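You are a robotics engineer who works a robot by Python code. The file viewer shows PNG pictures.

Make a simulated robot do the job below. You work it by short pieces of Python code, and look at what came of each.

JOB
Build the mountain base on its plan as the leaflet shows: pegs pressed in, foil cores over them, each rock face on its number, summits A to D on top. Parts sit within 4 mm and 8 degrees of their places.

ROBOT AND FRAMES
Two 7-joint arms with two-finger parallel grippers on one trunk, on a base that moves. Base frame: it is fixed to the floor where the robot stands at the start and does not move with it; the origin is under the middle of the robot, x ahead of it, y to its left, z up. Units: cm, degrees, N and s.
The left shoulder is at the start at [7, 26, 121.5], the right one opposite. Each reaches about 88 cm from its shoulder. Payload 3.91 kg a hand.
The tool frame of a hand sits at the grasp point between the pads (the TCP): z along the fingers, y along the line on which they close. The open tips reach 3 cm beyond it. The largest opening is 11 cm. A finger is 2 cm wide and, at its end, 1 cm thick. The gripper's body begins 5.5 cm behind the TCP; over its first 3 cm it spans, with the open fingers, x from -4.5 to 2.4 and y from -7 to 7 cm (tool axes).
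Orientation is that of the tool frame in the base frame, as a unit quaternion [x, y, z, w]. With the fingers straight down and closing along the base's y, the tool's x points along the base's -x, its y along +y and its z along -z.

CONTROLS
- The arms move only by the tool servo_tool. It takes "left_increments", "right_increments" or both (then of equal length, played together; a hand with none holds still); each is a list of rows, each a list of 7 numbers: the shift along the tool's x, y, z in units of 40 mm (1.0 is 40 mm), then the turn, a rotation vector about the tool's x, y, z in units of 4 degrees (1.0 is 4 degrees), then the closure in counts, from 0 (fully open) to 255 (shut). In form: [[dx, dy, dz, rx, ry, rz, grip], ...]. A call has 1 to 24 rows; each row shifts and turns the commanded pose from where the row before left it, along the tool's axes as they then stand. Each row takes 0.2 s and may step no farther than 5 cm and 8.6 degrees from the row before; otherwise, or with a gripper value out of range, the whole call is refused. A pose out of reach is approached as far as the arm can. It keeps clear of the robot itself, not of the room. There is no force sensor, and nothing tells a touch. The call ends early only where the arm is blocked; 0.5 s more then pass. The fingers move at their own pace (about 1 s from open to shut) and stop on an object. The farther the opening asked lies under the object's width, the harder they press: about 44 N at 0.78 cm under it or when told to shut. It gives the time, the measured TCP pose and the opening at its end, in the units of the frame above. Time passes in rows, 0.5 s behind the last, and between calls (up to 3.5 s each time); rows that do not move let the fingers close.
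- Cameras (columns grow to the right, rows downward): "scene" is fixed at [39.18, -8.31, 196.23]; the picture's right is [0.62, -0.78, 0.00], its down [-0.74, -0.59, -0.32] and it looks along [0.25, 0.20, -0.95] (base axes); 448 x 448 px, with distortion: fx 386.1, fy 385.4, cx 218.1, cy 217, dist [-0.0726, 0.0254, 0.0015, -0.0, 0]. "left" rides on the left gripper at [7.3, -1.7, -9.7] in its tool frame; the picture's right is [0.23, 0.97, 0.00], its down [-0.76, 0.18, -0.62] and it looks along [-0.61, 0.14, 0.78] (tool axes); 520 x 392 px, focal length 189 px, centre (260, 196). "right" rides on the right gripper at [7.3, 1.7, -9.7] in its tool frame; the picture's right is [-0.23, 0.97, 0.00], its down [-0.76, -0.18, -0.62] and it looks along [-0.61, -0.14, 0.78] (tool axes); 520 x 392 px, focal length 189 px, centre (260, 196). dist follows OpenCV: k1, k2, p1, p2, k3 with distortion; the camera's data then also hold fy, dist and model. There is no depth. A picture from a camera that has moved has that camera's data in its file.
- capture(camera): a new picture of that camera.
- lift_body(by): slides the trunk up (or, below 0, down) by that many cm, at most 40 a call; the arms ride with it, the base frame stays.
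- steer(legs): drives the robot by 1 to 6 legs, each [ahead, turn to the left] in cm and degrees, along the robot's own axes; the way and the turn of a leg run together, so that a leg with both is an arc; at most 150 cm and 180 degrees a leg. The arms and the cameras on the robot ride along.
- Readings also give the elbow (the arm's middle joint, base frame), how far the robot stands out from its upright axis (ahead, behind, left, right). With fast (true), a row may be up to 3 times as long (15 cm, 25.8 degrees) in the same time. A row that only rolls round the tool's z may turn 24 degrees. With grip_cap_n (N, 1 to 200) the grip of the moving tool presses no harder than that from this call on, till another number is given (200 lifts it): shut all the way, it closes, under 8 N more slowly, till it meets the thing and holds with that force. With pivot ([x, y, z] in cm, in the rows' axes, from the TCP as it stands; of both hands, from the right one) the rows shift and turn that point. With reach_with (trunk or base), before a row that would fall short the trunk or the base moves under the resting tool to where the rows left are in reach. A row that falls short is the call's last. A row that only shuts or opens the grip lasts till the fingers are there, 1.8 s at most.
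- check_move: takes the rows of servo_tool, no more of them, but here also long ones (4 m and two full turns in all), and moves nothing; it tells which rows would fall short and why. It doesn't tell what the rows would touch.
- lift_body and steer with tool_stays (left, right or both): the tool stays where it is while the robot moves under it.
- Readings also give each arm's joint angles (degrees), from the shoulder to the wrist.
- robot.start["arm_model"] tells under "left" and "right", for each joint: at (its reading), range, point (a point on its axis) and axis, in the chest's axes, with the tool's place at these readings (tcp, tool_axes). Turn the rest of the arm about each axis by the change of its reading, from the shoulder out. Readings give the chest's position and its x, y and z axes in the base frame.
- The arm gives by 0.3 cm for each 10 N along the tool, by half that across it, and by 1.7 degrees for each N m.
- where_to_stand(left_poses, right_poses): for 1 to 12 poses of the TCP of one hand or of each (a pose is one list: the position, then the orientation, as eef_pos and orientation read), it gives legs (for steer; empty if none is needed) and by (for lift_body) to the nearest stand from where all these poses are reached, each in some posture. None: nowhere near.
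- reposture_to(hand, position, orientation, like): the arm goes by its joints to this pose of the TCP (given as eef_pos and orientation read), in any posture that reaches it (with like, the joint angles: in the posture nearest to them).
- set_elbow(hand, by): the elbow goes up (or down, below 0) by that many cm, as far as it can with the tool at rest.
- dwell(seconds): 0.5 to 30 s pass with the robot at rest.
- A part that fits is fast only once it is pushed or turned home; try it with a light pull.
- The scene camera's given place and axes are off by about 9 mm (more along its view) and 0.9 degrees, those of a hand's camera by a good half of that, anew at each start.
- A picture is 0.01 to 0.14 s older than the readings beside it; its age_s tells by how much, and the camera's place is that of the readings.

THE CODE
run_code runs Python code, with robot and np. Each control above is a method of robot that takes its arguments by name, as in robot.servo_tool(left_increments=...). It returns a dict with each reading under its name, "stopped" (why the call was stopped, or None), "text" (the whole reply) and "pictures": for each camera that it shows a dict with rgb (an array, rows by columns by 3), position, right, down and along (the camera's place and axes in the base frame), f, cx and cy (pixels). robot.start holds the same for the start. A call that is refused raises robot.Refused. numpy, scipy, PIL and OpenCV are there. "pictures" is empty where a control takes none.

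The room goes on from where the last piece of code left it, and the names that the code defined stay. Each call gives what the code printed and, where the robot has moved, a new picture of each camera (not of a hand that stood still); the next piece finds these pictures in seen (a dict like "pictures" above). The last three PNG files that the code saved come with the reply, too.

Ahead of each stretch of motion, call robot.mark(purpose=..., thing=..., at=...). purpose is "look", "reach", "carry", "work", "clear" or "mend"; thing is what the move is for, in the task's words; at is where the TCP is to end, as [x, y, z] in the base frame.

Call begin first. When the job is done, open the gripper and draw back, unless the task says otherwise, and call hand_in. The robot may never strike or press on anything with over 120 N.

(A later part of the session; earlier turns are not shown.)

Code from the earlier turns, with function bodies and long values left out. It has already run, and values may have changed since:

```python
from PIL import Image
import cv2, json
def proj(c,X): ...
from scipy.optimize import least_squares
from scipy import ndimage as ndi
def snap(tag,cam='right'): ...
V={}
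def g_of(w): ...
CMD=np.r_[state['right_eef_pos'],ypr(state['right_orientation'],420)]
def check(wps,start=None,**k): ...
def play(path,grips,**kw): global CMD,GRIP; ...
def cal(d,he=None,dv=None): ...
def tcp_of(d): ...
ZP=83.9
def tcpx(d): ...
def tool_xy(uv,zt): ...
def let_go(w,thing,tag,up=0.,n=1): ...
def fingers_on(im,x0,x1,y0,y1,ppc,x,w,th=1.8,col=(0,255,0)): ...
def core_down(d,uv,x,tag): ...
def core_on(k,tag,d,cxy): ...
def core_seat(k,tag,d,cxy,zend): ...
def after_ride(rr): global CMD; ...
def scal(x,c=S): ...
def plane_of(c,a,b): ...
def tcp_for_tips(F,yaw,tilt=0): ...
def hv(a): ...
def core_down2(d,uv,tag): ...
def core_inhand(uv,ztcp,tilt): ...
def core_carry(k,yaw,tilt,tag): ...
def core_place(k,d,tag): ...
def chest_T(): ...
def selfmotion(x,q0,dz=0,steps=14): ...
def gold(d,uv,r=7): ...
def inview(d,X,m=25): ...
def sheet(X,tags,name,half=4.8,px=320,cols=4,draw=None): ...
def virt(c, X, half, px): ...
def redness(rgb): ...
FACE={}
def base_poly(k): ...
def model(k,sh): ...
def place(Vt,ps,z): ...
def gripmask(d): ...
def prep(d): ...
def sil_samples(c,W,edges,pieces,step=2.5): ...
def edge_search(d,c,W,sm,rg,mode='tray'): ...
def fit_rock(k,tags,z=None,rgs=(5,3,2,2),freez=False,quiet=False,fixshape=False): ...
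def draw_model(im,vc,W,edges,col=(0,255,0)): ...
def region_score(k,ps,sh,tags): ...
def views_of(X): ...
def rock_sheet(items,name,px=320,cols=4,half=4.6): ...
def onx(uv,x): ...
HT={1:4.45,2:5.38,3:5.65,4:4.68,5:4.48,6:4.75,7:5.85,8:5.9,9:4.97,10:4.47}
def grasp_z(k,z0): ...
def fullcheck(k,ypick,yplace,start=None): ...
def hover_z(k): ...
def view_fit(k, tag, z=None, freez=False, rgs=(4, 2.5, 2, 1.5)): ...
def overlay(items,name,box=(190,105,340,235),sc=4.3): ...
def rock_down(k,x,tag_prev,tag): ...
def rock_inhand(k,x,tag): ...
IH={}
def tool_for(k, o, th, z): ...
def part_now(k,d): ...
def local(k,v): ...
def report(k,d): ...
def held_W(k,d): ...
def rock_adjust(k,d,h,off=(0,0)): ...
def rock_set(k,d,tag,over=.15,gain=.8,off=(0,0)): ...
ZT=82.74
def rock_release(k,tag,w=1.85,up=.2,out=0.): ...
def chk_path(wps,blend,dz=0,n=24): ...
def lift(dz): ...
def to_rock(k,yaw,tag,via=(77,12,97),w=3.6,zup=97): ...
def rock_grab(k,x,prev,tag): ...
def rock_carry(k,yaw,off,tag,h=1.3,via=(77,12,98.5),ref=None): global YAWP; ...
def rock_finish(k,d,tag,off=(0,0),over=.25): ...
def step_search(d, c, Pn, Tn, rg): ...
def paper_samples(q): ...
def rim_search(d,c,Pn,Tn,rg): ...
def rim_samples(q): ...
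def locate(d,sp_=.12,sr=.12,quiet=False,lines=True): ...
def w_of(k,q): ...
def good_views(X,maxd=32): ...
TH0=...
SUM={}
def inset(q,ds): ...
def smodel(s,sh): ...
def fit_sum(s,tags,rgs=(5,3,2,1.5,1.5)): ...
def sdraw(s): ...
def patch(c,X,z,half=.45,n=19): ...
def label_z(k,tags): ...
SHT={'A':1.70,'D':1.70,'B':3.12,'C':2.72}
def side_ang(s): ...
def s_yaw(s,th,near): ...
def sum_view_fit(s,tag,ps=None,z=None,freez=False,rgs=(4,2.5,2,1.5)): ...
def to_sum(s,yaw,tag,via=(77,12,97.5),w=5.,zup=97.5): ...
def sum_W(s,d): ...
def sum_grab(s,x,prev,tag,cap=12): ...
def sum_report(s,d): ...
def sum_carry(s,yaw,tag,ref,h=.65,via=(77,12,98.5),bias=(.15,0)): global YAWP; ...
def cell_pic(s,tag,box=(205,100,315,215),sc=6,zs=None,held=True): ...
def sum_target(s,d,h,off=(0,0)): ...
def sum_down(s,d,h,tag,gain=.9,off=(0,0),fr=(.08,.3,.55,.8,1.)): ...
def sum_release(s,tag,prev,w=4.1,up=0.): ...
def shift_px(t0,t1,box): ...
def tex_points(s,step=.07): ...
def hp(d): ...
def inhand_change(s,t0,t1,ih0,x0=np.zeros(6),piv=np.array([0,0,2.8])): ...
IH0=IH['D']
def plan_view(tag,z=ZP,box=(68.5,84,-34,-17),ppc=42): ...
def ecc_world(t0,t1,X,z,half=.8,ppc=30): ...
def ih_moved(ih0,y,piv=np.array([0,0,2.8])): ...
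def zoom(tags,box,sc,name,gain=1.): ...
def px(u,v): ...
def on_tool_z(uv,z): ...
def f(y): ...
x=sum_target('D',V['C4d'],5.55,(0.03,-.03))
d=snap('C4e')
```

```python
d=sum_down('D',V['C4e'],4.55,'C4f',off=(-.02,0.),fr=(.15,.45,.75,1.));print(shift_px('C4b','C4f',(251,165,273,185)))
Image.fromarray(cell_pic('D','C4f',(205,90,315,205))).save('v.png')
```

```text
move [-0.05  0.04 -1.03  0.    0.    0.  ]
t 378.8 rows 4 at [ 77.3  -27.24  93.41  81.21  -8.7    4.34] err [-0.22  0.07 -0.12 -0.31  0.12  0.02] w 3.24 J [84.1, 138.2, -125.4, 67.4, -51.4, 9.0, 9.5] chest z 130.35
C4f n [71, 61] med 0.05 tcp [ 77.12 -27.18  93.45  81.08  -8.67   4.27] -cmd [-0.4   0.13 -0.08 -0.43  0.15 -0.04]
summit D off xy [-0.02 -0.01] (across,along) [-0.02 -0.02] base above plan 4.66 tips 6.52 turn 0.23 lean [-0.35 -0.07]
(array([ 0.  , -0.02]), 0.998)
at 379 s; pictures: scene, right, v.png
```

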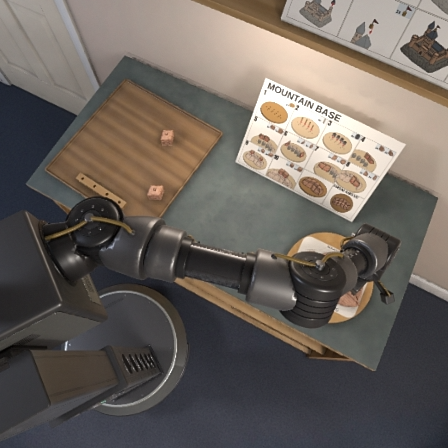

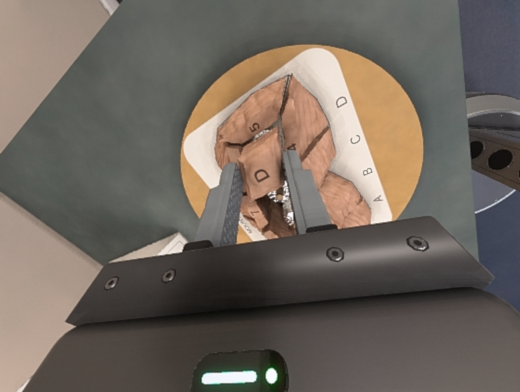

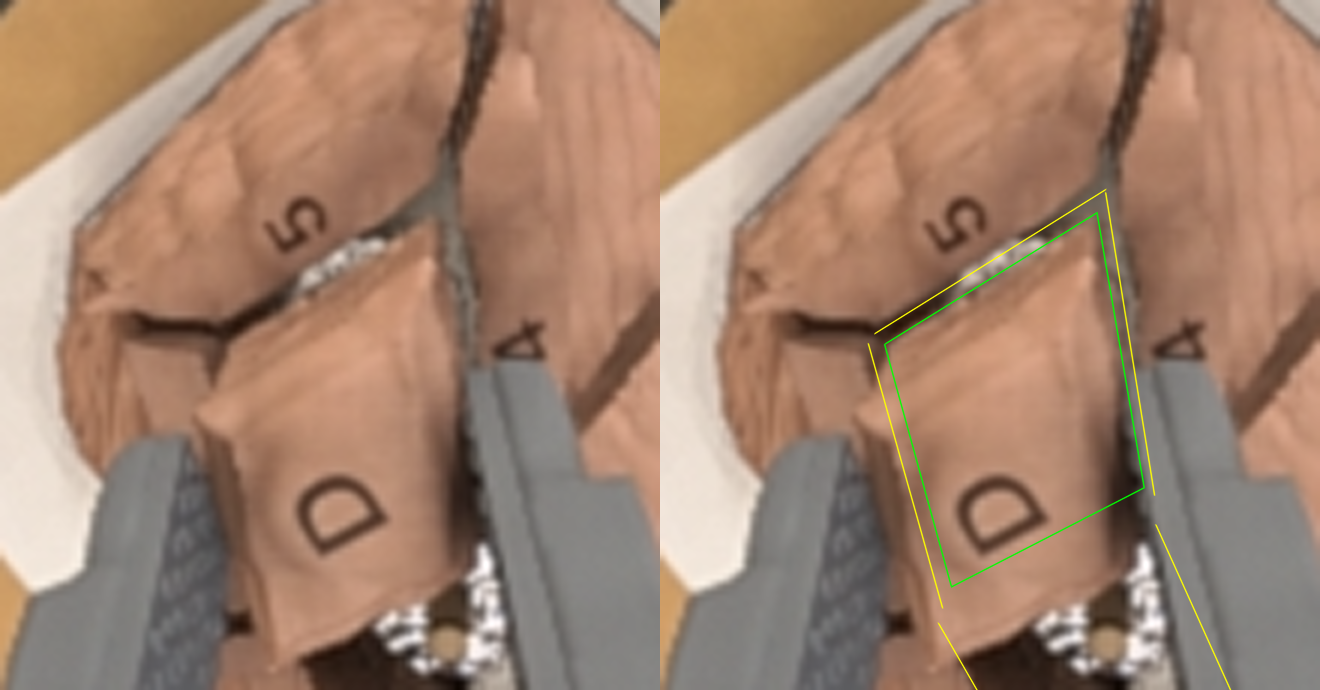

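```python
def finger_clear(d,dz,w,ks):
    p_,Rt=tcp_of(d);g=np.array([[x_,s_*(w/2+y_),z_] for s_ in(-1,1) for x_ in np.linspace(-1,1,11) for y_ in np.linspace(0,1,6) for z_ in np.linspace(1.,2.95,14)])
    W=g@Rt.T+p_+[0,0,dz]
    for k in ks:
        P=w_of(k,FACE[k]['poly']).astype(np.float32);lx=(W[:,:2]-FACE[k]['o'])@hv(FACE[k]['th'])[:2]
        top=np.where(lx<.66,HT[k],HT[k]-1.0-(lx-.66)*.9)+ZP
        ds=np.array([-cv2.pointPolygonTest(P,(float(a),float(b)),True) for a,b in W[:,:2]]);dd=np.maximum(ds,W[:,2]-top);i=dd.argmin()
        print(' w',w,'face',k,'clear',dd[i].round(2),'at tool',g[i].round(2),'side',ds[i].round(2),'above',(W[i,2]-top[i]).round(2))
for dz in(-1.2,-1.45):
    print(dz)
    for w in(3.24,3.7): finger_clear(V['C4f'],dz,w,(3,4,6))
```

```text
-1.2
 w 3.24 face 3 clear 0.03 at tool [-1.    2.62  2.35] side 0.03 above -0.06
 w 3.24 face 4 clear 0.31 at tool [-1.    2.62  2.95] side -0.13 above 0.31
 w 3.24 face 6 clear 0.38 at tool [-1.   -1.62  2.95] side 0.08 above 0.38
 w 3.7 face 3 clear -0.08 at tool [-1.    2.85  2.35] side -0.08 above -0.08
 w 3.7 face 4 clear 0.3 at tool [-1.    2.85  2.95] side -0.02 above 0.3
 w 3.7 face 6 clear 0.39 at tool [-1.   -1.85  2.95] side -0.15 above 0.39
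-1.45
 w 3.24 face 3 clear -0.02 at tool [-1.    2.62  2.05] side -0.02 above -0.02
 w 3.24 face 4 clear 0.06 at tool [-1.    2.62  2.95] side -0.13 above 0.06
 w 3.24 face 6 clear 0.13 at tool [-1.   -1.62  2.95] side 0.08 above 0.13
 w 3.7 face 3 clear -0.1 at tool [-1.    2.85  2.2 ] side -0.1 above -0.18
 w 3.7 face 4 clear 0.05 at tool [-1.    2.85  2.95] side -0.02 above 0.05
 w 3.7 face 6 clear 0.14 at tool [-1.   -1.85  2.95] side -0.15 above 0.14
at 379 s; pictures: none, as the robot has not moved
```

```python
d=sum_down('D',V['C4f'],3.17,'C4g',off=(-.02,0.),fr=(.12,.35,.6,.82,1.));print(shift_px('C4b','C4g',(251,165,273,185)))
Image.fromarray(cell_pic('D','C4g',(205,90,315,205))).save('v.png')
```

```text
move [-0.    0.01 -1.49  0.    0.    0.  ]
t 380.1 rows 5 at [ 77.21 -27.22  92.17  81.21  -8.7    4.34] err [-0.31  0.08  0.13 -0.31  0.12  0.02] w 3.24 J [86.3, 137.6, -127.4, 66.1, -50.6, 8.4, 9.1] chest z 130.47
C4g n [70, 61] med 0.06 tcp [ 77.06 -27.02  92.05  81.1   -8.68   4.24] -cmd [-0.46  0.28  0.01 -0.42  0.14 -0.07]
summit D off xy [-0.08  0.15] (across,along) [-0.1   0.13] base above plan 3.26 tips 5.12 turn 0.25 lean [-0.32 -0.06]
(array([0.68, 0.93]), 0.981)
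at 380 s; pictures: scene, right, v.png
```

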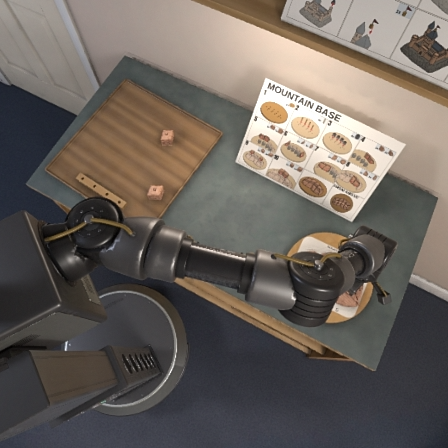

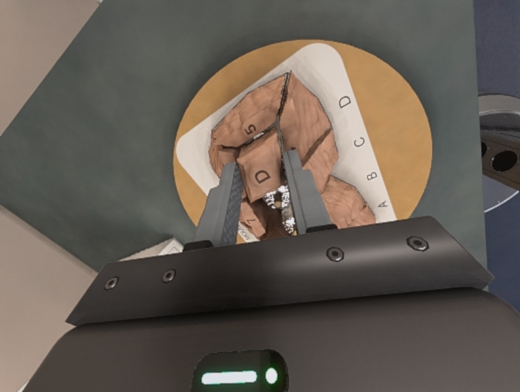

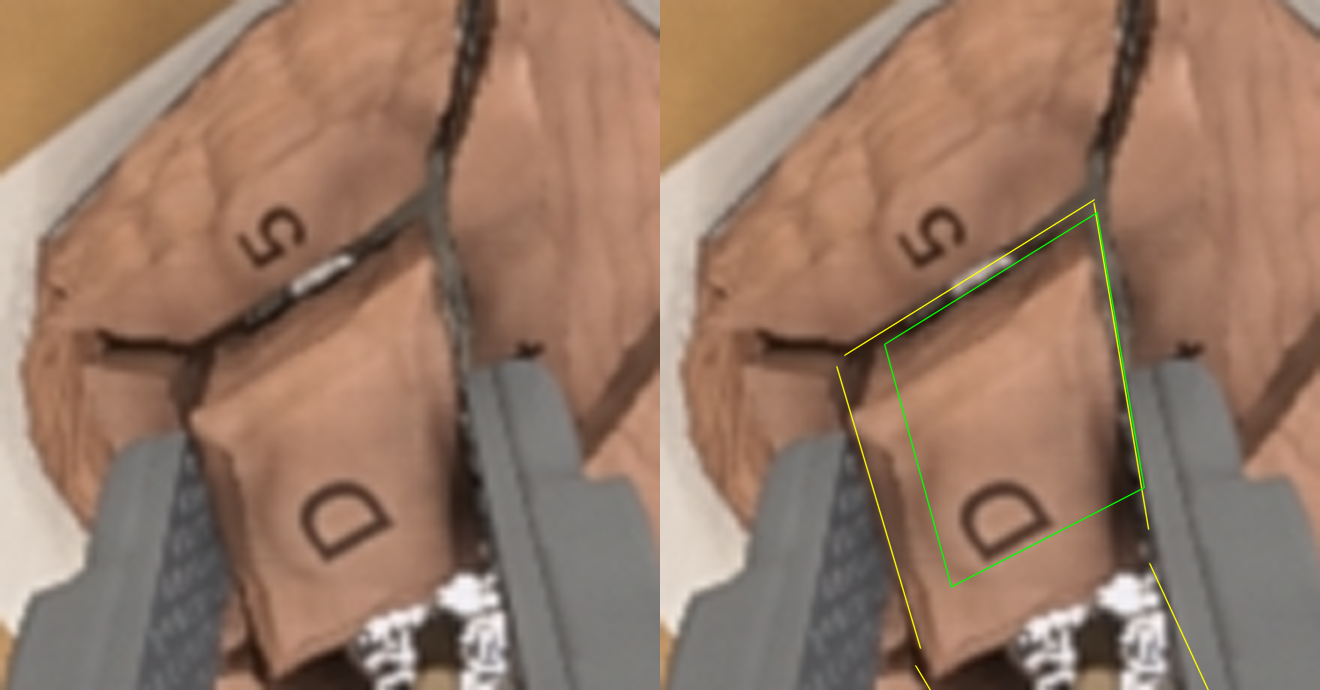

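```python
ih=inhand_change('D','C3','C4g',IH0,np.array([-.03,0,-.15,0,-7,0])+1e-3);IH['D']=ih;sum_report('D',V['C4g'])
robot.mark(purpose='clear',thing='summit D',at=[float(CMD[0]),float(CMD[1]),98])
x=CMD+np.r_[.08*hv(-8.5)[:2],.12,0,0,0]
play(np.array([x]*2),[g_of(3.7)]*2)
d=snap('C5');locate(d)
overlay([('C4g',None,None),('C5',None,None)],'v.png',(205,95,315,210),6)
```

```text
change [ -0.16  -0.04   0.01   0.69 -12.15  -0.17] cost 3121.7 from 5251.3
summit D off xy [0.15 0.36] (across,along) [0.1  0.38] base above plan 3.19 tips 5.12 turn 0.81 lean [-5.29 -2.71]
t 380.9 rows 2 at [ 77.34 -27.13  91.95  81.29  -8.63   4.25] err [-0.26  0.18 -0.21 -0.23  0.19 -0.07] w 3.66 J [86.3, 137.5, -127.4, 65.9, -50.6, 8.6, 9.0] chest z 130.41
C5 n [68, 60] med 0.07 tcp [ 77.19 -27.11  91.97  81.17  -8.66   4.15] -cmd [-0.41  0.2  -0.19 -0.35  0.16 -0.16]
at 381 s; pictures: scene, right, v.png
```

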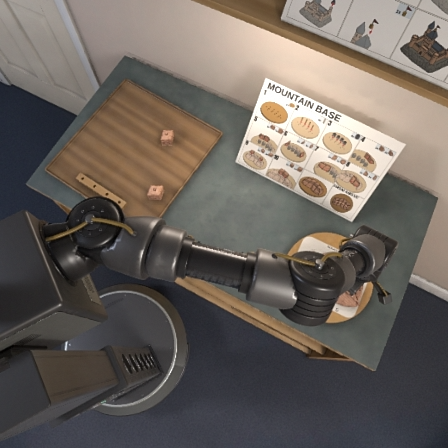

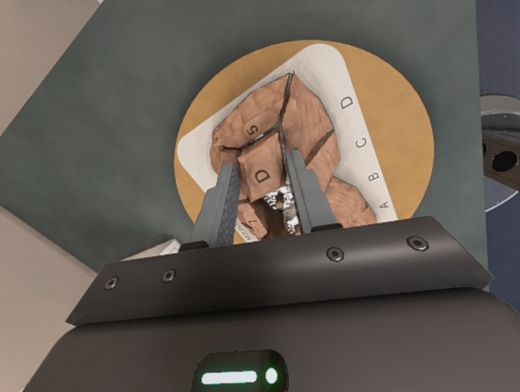

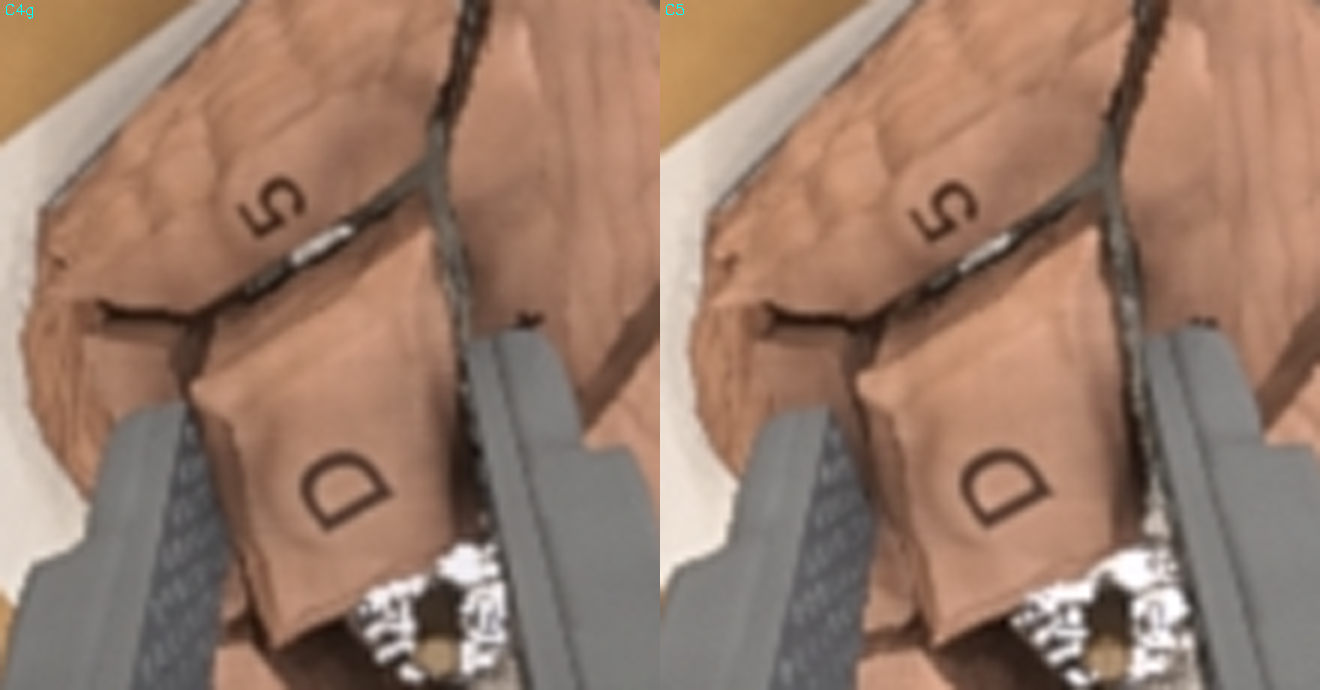

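```python
s='B';p=SUM[s]['ps'];F=FACE[s];SHT['B']=3.0
yp=s_yaw(s,p[2],306);yl=yp+TH0-p[2];print(yp,yl)
wp=[[CMD[0],CMD[1],97.5,*CMD[3:]],[76,8,97.5,(CMD[3]+yp)/2],[p[0],p[1],94.5,yp],[p[0],p[1],ZT+SHT[s]+2.7,yp],[p[0],p[1],95.5,yp],[76,10,98.5,(yp+yl)/2],[*F['o'],99.5,yl],[*F['o'],ZP+3+SHT[s]+2.7,yl]]
print(chk_path(wp,[3,14,4,.1,2.5,14,2.5]))
print(check(wp[:4],blend=[3,14,4]))
selfmotion([p[0],p[1],95.5,yp,0,0],[70,70,-110,130,-60,-20,-100],steps=3)
```

```text
306.101269681327 114.72694011320334
every row is in reach
every row is in reach
[ 104.   69. -133.  138.  -65.  -18.  -86.] elbow [ 80.6  21.3 132.1] margin 6.0
[  97.   71. -124.  138.  -69.  -18.  -86.] elbow [ 80.6  20.5 130.6] margin 6.0
[  91.   72. -115.  138.  -73.  -18.  -86.] elbow [ 80.6  19.9 129.3] margin 6.0
[  84.   73. -106.  138.  -76.  -17.  -86.] elbow [ 80.5  19.3 128. ] margin 6.0
[ 77.  73. -97. 138. -80. -17. -85.] elbow [ 80.4  18.9 126.8] margin 4.0
[ 70.  73. -88. 138. -83. -17. -85.] elbow [ 80.3  18.5 125.6] margin 1.0
[ 62.  73. -79. 139. -86. -17. -85.] elbow [ 80.1  18.2 124.4] margin -2.0
at 381 s; pictures: scene
```

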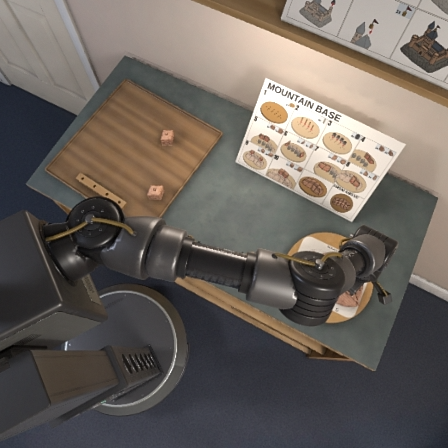

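```python
x=to_sum('B',306,'D1',via=(76,8,97.5))
```

```text
306.101269681327 every row is in reach
t 388.4 rows 32 at [ 65.28  36.07  91.04 305.59   0.     0.26] err [ 0.18  0.25 -0.08 -0.51  0.    0.26] w 4.97 J [65.3, 71.5, -92.7, 131.8, -75.0, -22.9, -91.5] chest z 130.41
view fit D1 [ 65.03  35.95 202.79  82.74] sd [0.02 0.02 0.57 0.03] n 133 vs before [-0.06  0.13  0.73  0.  ]
at 388 s; pictures: scene, right, v.png
```

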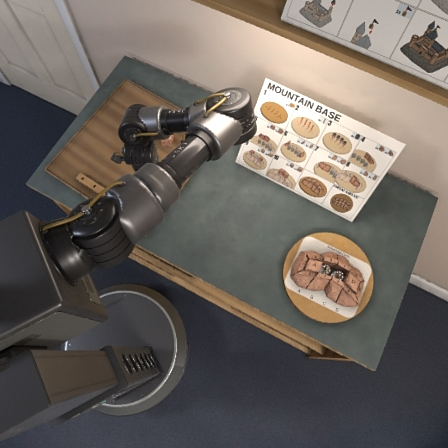

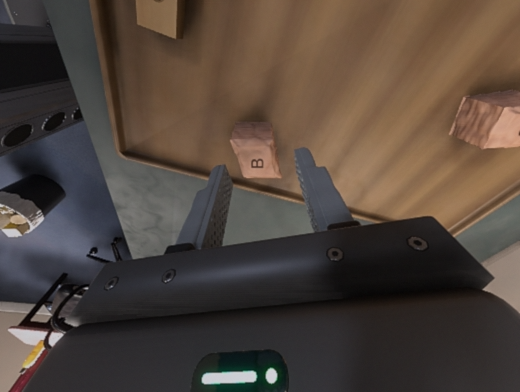

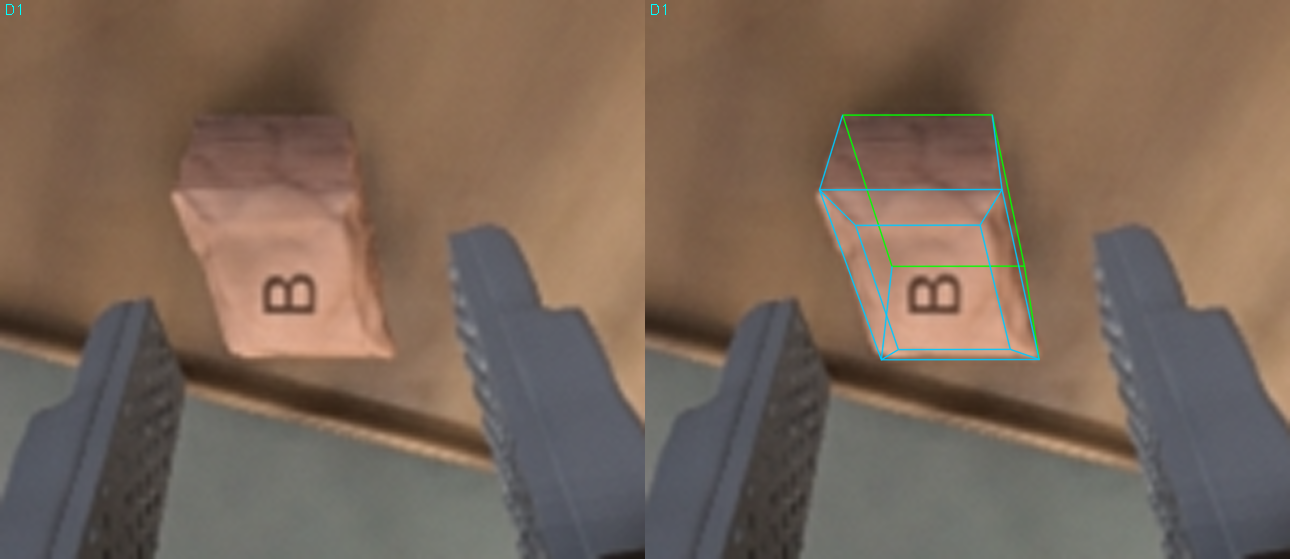

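```python
sum_grab('B',x,'D1','D2',cap=15)
```

```text
move [-0.24 -0.21 -2.43  1.22 -0.01 -0.07]
t 389.4 rows 4 at [ 65.02  35.83  88.63 306.87  -0.    -0.26] err [ 0.16  0.22 -0.06 -0.45  0.01 -0.19] w 4.97 J [61.2, 70.4, -93.7, 129.3, -70.9, -26.9, -95.5] chest z 130.41
tcp [ 64.98  35.95  88.64 306.72   0.06  -0.3 ] want [ 65.03  35.95  88.67 306.83   0.     0.  ]
view fit D2a [ 65.05  35.97 203.26  82.73] sd [0.02 0.03 0.44 0.06] n 180 vs before [ 0.01  0.01  0.48 -0.01]
pin in tool [-0.02  0.03  5.91] outward in tool [ 0.233 -0.973 -0.005]
t 391.0 rows 1 at [ 65.02  35.84  88.59 306.77   0.1    0.2 ] err [ 0.16  0.23 -0.1  -0.55  0.11  0.27] w 3.35 J [61.2, 70.3, -93.6, 128.9, -70.9, -26.3, -95.8] chest z 130.41
view fit D2b [ 65.1   35.89 203.97  82.73] sd [0.03 0.02 1.01 0.03] n 85 vs before [ 0.05 -0.07  0.7   0.01]
pin in tool [-0.05  0.13  5.93] outward in tool [ 0.222 -0.975  0.002]
angle seen -77.15 flat on pads -75.96
in hand [-0.02  0.09  5.89] -76.43 tips above base 2.96
at 391 s; pictures: scene, right, v.png
```

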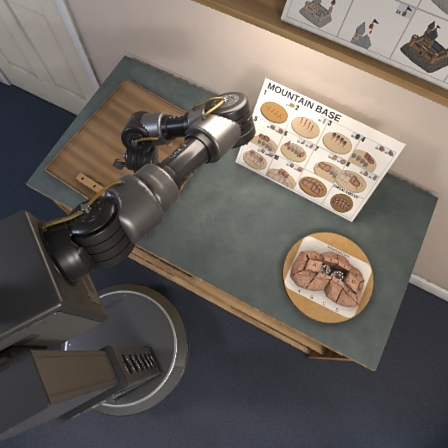

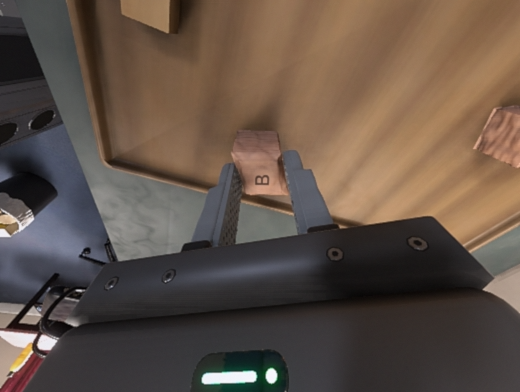

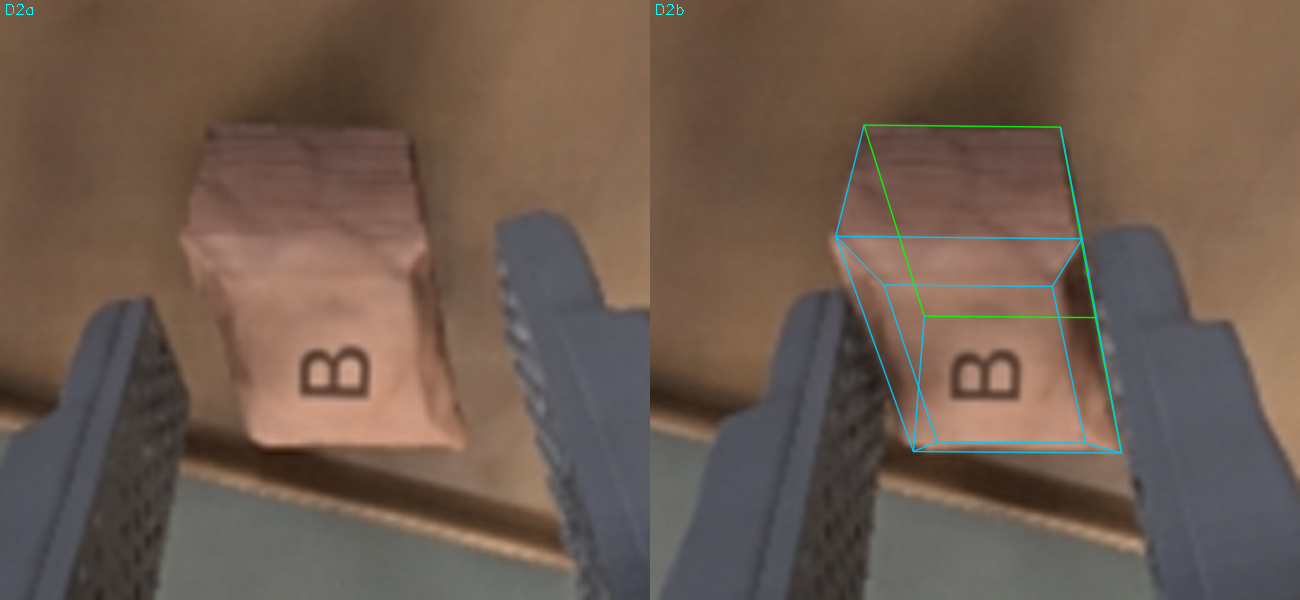

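```python
IH['B'][0][1]=.035;IHB=IH['B']
d=sum_carry('B',114.7,'D3','D2b',bias=(.3,-.1),h=.95,via=(76,10,99.5))
Image.fromarray(cell_pic('B','D3',(205,90,315,205))).save('v2.png');print(shift_px('D2b','D3',(251,170,273,190)))
```

```text
[ 76.71 -19.76  96.84 114.25  -0.    -0.  ] every row is in reach
t 397.5 rows 28 at [ 76.4  -19.66  96.87 114.34  -0.    -0.  ] err [-0.31  0.1   0.03  0.09  0.    0.  ] w 3.35 J [81.5, 141.7, -113.4, 80.0, -62.7, 11.5, -18.0] chest z 130.29
D3 n [55, 63] med 0.07 tcp [ 76.37 -19.54  96.73 114.21  -0.    -0.06] -cmd [-0.34  0.23 -0.11 -0.04 -0.   -0.06]
summit B off xy [-0.05  0.13] (across,along) [0.01 0.14] base above plan 6.84 tips 9.8 turn -0.04 lean [0.05 0.02]
(array([0.07, 0.19]), 0.79)
at 397 s; pictures: scene, right, v.png, v2.png
```

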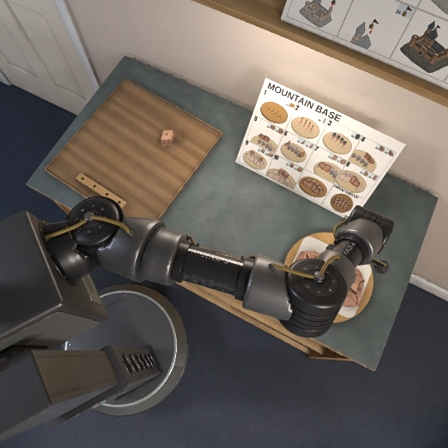

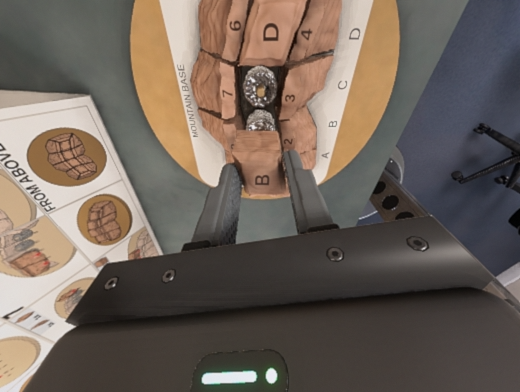

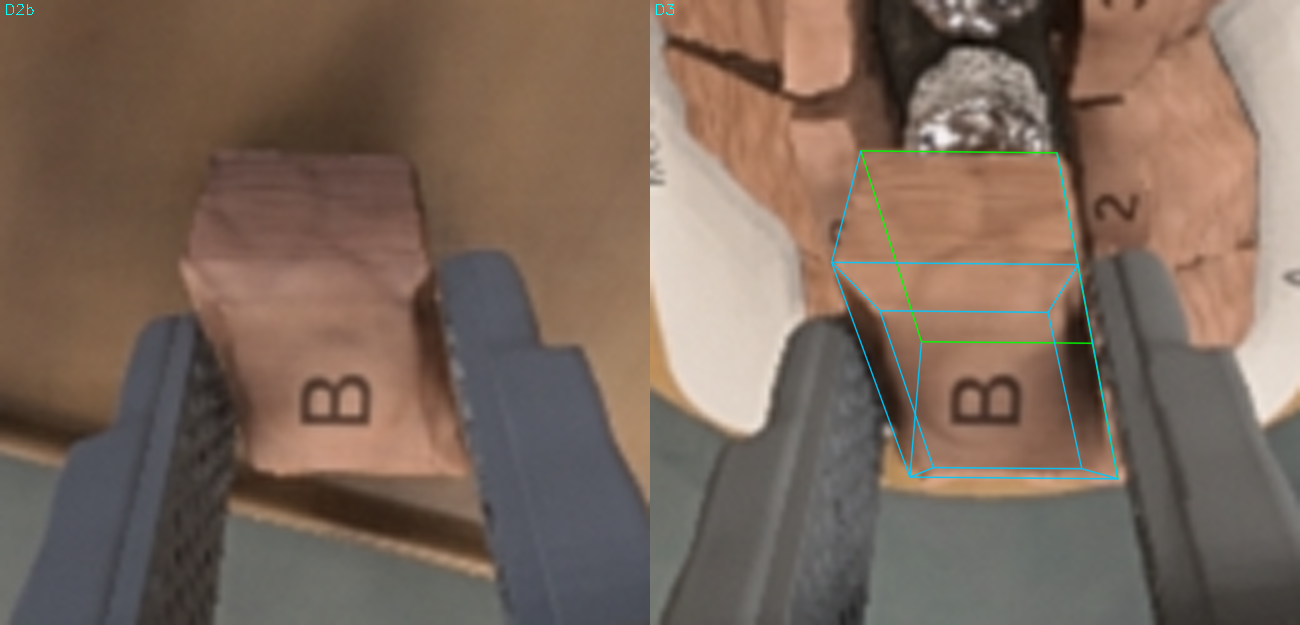

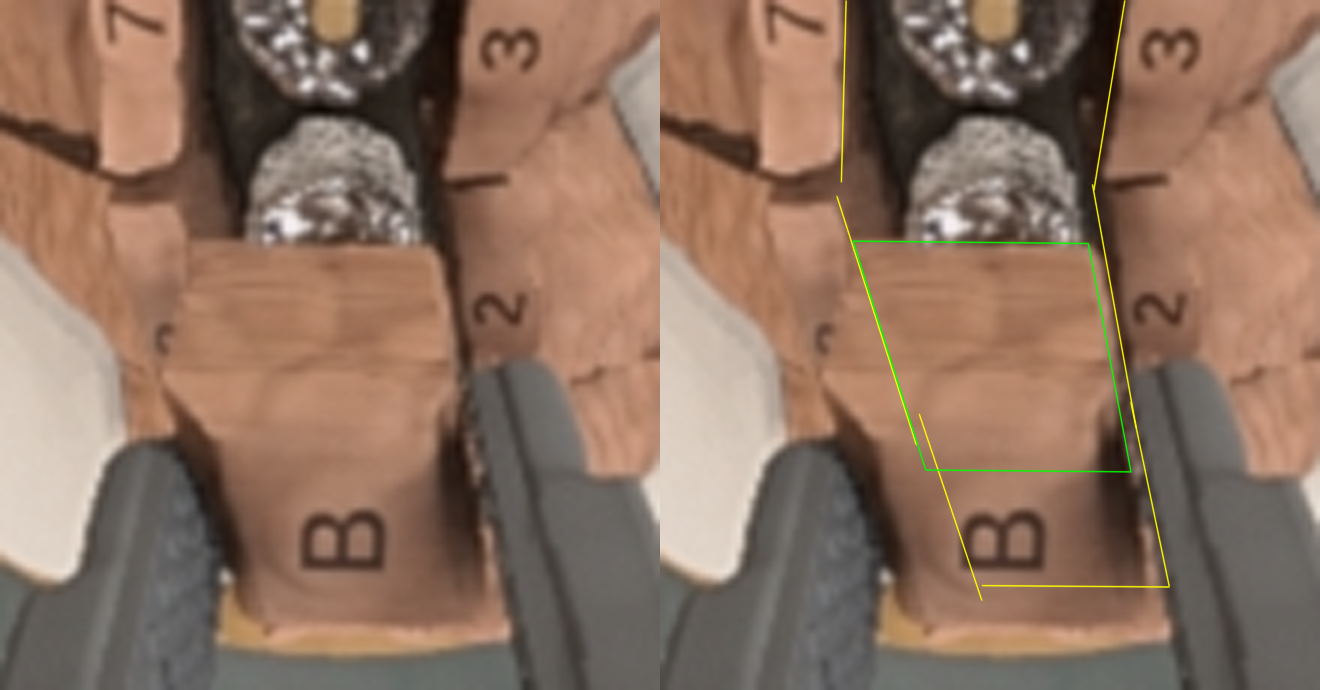

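```python
Image.fromarray(cell_pic('B','D3',(215,0,305,150),7)).save('v.png')
def label_fit(s,ref,tags,x0,half=.75,show_=None):
    # the letter's picture on the tray, carried to the plan: fit x, y, z and heading
    S=SUM[s];g=np.linspace(-half,half,27);xx,yy=np.meshgrid(g,g);L=np.c_[xx.ravel(),yy.ravel(),np.zeros(xx.size)]
    def samp(t,x):
        d=V[t];prep(d);uv=proj(cal(d),place(L,x[:3],x[3]));p_=ndi.map_coordinates(cv2.GaussianBlur(d['lum'],(0,0),.5),[uv[:,1],uv[:,0]],order=3)
        A_=np.c_[np.ones(len(L)),L[:,:2]];p_=p_-A_@np.linalg.lstsq(A_,p_,rcond=None)[0];return p_/p_.std()
    T=samp(*ref)
    r=least_squares(lambda x:np.r_[np.concatenate([samp(t,x)-T for t in tags])/3,(x-x0)/[.3,.3,8,.5]],x0+1e-3,x_scale=[.05,.05,1,.05])
    sd=np.sqrt(np.diag(np.linalg.inv(r.jac.T@r.jac)));ncc=[round(float(np.mean(samp(t,r.x)*T)),2) for t in tags]
    return r.x,sd,ncc
refD=('C2a',np.array([79.3,65.88,87.97,82.66+2.65]));refA=('B2a',np.array([75.18,46.05,191.74,82.72+2.95]))
for s,ref,tags,H in(('D',refD,['C5','D3'],2.65),('A',refA,['B5b'],2.95)):
    x,sd,ncc=label_fit(s,ref,tags,np.r_[FACE[s]['o'],TH0,ZP+3.4+H]);print(s,'off',(x[:2]-FACE[s]['o']).round(2),'turn',round(x[2]-TH0,1),'base',round(x[3]-H-ZP,2),sd.round(2),ncc)
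```

```text
D off [-0.02 -0.  ] turn -0.0 base 3.47 [0.01 0.01 0.18 0.03] [0.98, 0.96]
A off [-0. -0.] turn 0.0 base 3.52 [0.02 0.03 0.17 0.05] [0.97]
at 397 s; pictures: v.png
```

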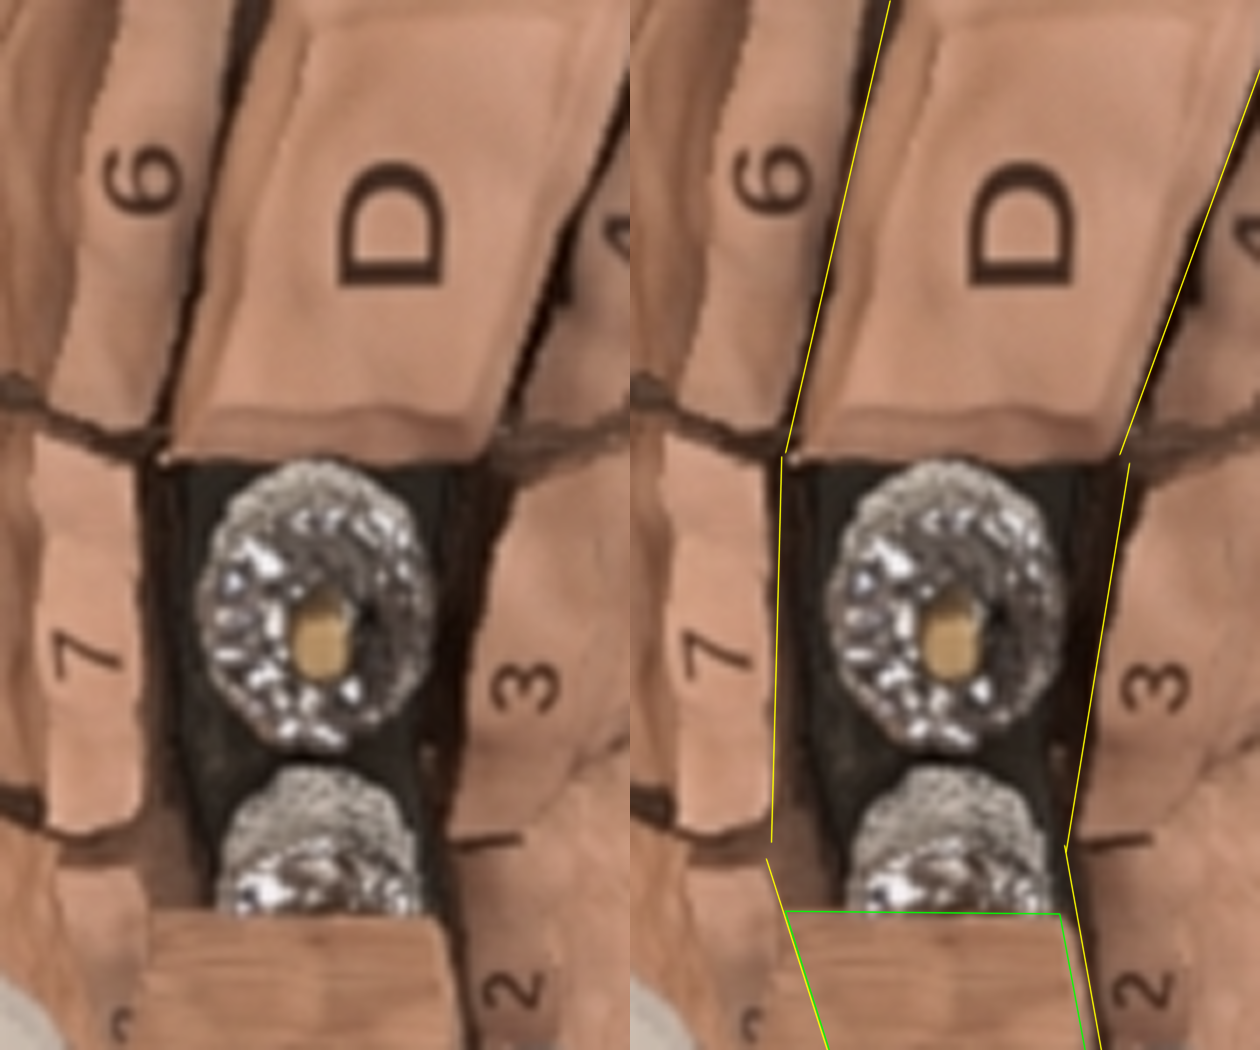

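```python
for t in ['b1','b2','b3','b4','b5','b6','b7','b8','d1','d2','d3','f1','f2','f3','h1','h2','h3','j1','j2','j3','j4','l1','l2','l3','l4']:
    d=V[t];print(t,'cmd z',round(d['cmd'][2],2),'read',round(d['p'][2],2),'cam',round(tcpx(d)[2],2),'give',round(d['p'][2]-d['cmd'][2],2))
```

```text
b1 cmd z 104.0 read 104.07 cam 104.1 give 0.07
b2 cmd z 99.0 read 98.98 cam 98.89 give -0.02
b3 cmd z 92.2 read 92.13 cam 92.14 give -0.07
b4 cmd z 90.45 read 90.37 cam 90.34 give -0.08
b5 cmd z 88.95 read 89.31 cam 89.32 give 0.36
b6 cmd z 88.25 read 88.81 cam 88.86 give 0.56
b7 cmd z 87.75 read 88.78 cam 88.85 give 1.03
b8 cmd z 88.95 read 88.91 cam 88.93 give -0.04
d1 cmd z 90.9 read 90.66 cam 90.75 give -0.24
d2 cmd z 87.8 read 88.82 cam 88.78 give 1.02
d3 cmd z 88.92 read 88.78 cam 88.88 give -0.14
f1 cmd z 91.2 read 91.13 cam 91.1 give -0.07
f2 cmd z 87.7 read 88.63 cam 88.79 give 0.93
f3 cmd z 88.92 read 88.84 cam 88.95 give -0.08
h1 cmd z 91.2 read 91.22 cam 91.28 give 0.02
h2 cmd z 87.7 read 88.89 cam 88.78 give 1.19
h3 cmd z 88.92 read 88.82 cam 88.91 give -0.1
j1 cmd z 93.2 read 93.09 cam 93.09 give -0.11
j2 cmd z 91.75 read 91.64 cam 91.72 give -0.11
j3 cmd z 88.0 read 88.09 cam 88.17 give 0.09
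j4 cmd z 88.0 read 87.83 cam 87.92 give -0.17
l1 cmd z 93.2 read 93.19 cam 93.19 give -0.01
l2 cmd z 91.7 read 91.73 cam 91.66 give 0.03
l3 cmd z 87.95 read 88.13 cam 88.18 give 0.18
l4 cmd z 87.95 read 87.86 cam 87.8 give -0.09
at 397 s; pictures: none, as the robot has not moved
```

```python
x=sum_target('B',V['D3'],6.35,(-.055,-.06));print((x-CMD).round(2))
play(np.array([np.r_[x[:2],CMD[2]+.3*(x[2]-CMD[2]),x[3:]],x]),[255]*2)
d=snap('D4a');locate(d);sum_report('B',d);print(shift_px('D3','D4a',(251,170,273,190)))
Image.fromarray(cell_pic('B','D4a',(205,90,315,205))).save('v.png')
```

```text
[ 0.01 -0.2  -0.49  0.    0.    0.  ]
t 398.1 rows 2 at [ 76.53 -19.85  96.33 113.83  -0.16  -0.03] err [-0.19  0.11 -0.02 -0.42 -0.16 -0.03] w 3.35 J [82.1, 141.5, -114.2, 79.1, -62.3, 11.4, -18.1] chest z 130.29
D4a n [60, 64] med 0.07 tcp [ 76.35 -19.78  96.33 113.9   -0.05  -0.06] -cmd [-0.37  0.18 -0.02 -0.35 -0.05 -0.06]
summit B off xy [-0.07 -0.12] (across,along) [-0.11 -0.08] base above plan 6.44 tips 9.4 turn -0.35 lean [0.04 0.07]
(array([-0.01,  0.02]), 0.999)
at 398 s; pictures: scene, right, v.png
```

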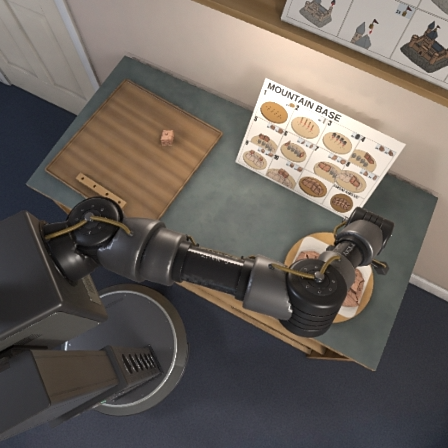

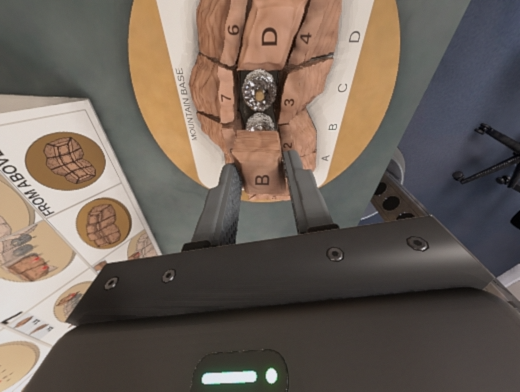

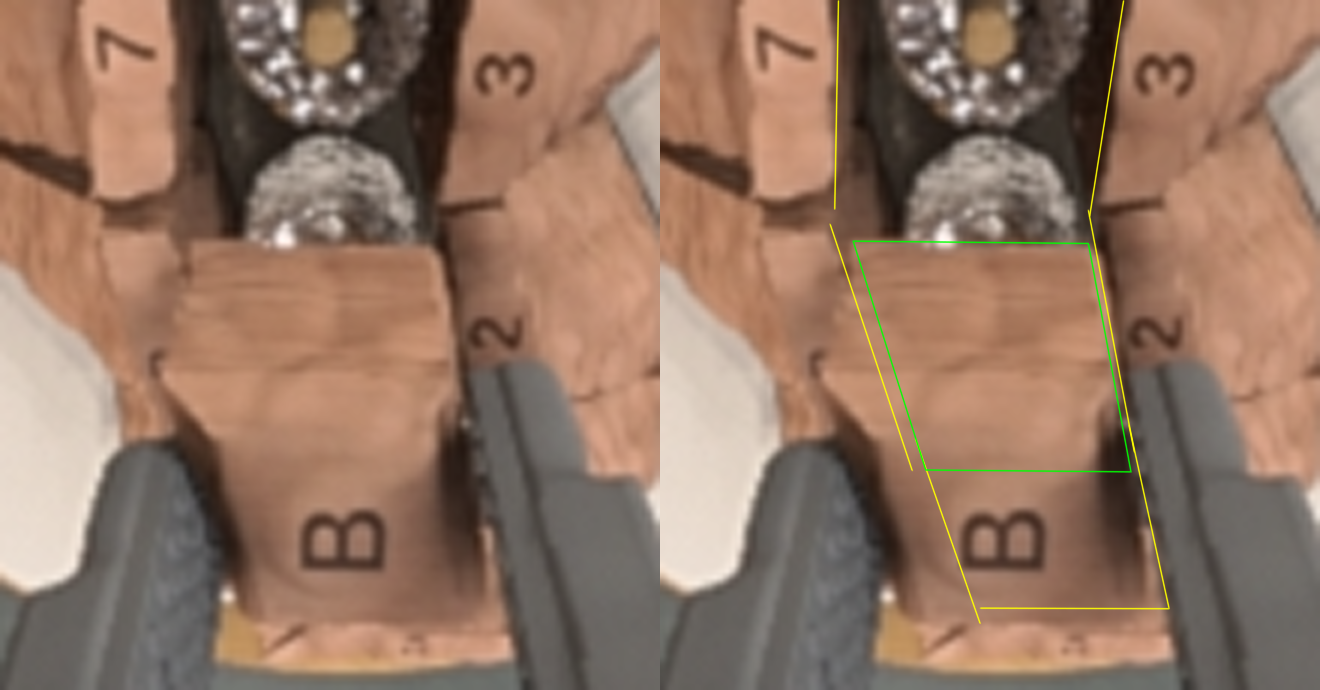

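```python
d=sum_down('B',V['D4a'],4.7,'D4b',off=(-.045,-.055),fr=(.08,.3,.55,.8,1.));print(shift_px('D3','D4b',(251,170,273,190)))
Image.fromarray(cell_pic('B','D4b',(205,90,315,205))).save('v.png')
```

```text
move [ 0.03  0.06 -1.74  0.35  0.    0.  ]
t 399.5 rows 5 at [ 76.5  -19.92  94.43 114.34  -0.06  -0.1 ] err [-0.25 -0.02 -0.18 -0.27 -0.06 -0.1 ] w 3.35 J [84.4, 140.7, -116.9, 77.7, -60.9, 10.5, -19.0] chest z 130.29
D4b n [57, 58] med 0.05 tcp [ 76.33 -19.73  94.5  114.2   -0.12  -0.04] -cmd [-0.42  0.17 -0.11 -0.4  -0.12 -0.04]
summit B off xy [-0.08 -0.08] (across,along) [-0.11 -0.04] base above plan 4.61 tips 7.57 turn -0.05 lean [-0.01  0.12]
(array([-0.  ,  0.01]), 0.999)
at 399 s; pictures: scene, right, v.png
```

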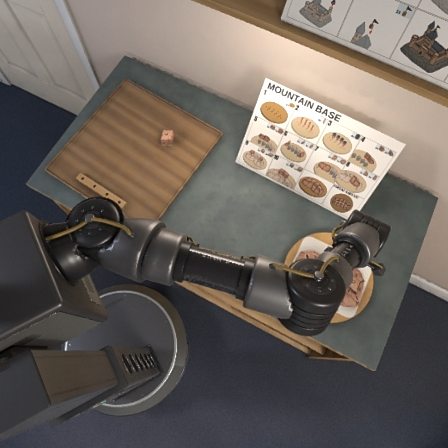

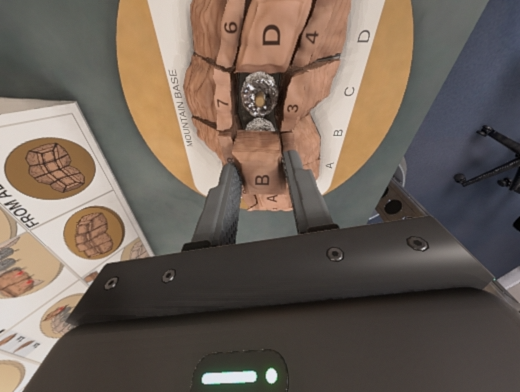

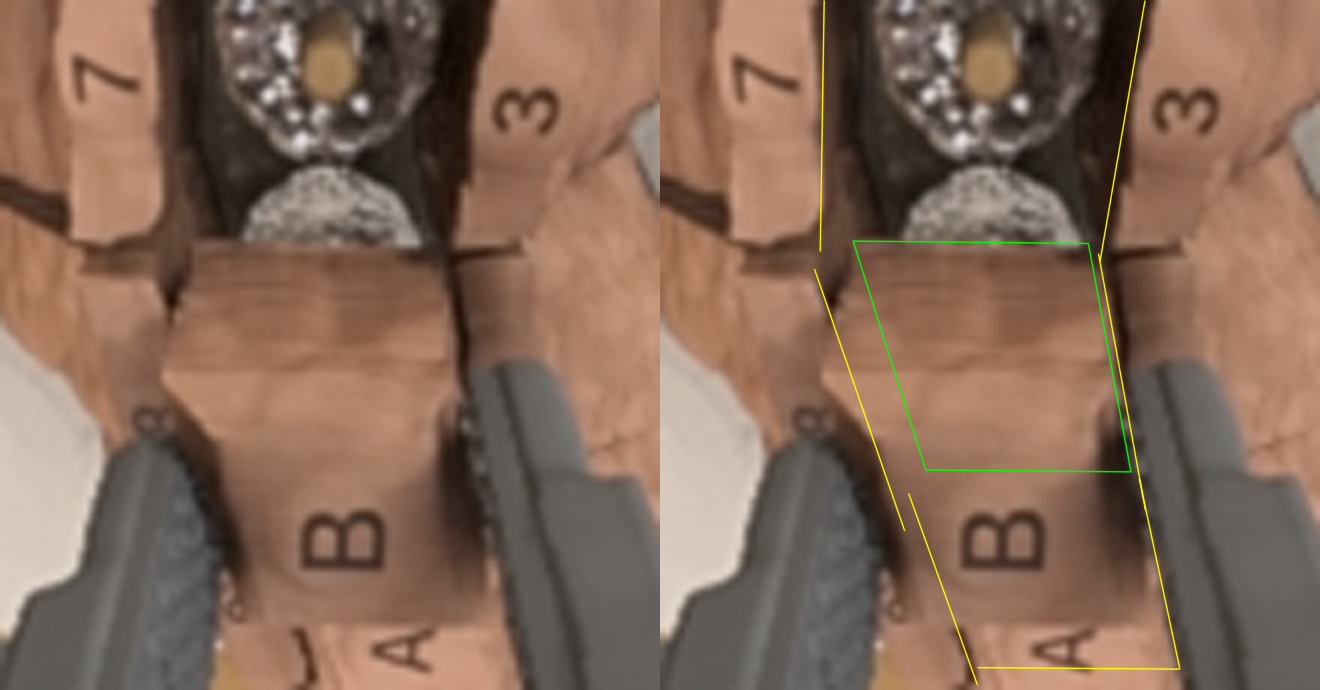

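```python
x=sum_target('B',V['D4b'],2.75,(-.02,-.03));z0=CMD[2];print((x-CMD).round(2))
play(np.array([np.r_[x[:2],z0+(x[2]-z0)*f_,x[3:]] for f_ in(.08,.3,.5,.68,.85,1.)]),[255]*6,grip_cap_n=22)
d=snap('D4c');locate(d);sum_report('B',d);print(shift_px('D3','D4c',(251,170,273,190)))
Image.fromarray(cell_pic('B','D4c',(205,100,315,215))).save('v.png')
```

```text
[ 0.06  0.05 -1.86  0.    0.    0.  ]
t 400.9 rows 6 at [ 76.6  -19.72  93.24 114.24  -0.19   0.12] err [-0.21  0.13  0.49 -0.36 -0.19  0.12] w 3.34 J [86.2, 140.0, -118.9, 76.3, -59.8, 9.9, -19.4] chest z 130.3
D4c n [60, 54] med 0.07 tcp [ 76.41 -19.6   93.28 114.19  -0.34   0.13] -cmd [-0.4   0.25  0.53 -0.42 -0.34  0.13]
summit B off xy [0.03 0.04] (across,along) [0.04 0.02] base above plan 3.39 tips 6.34 turn -0.06 lean [-0.26  0.26]
(array([-0.03,  0.02]), 0.998)
at 401 s; pictures: scene, right, v.png
```

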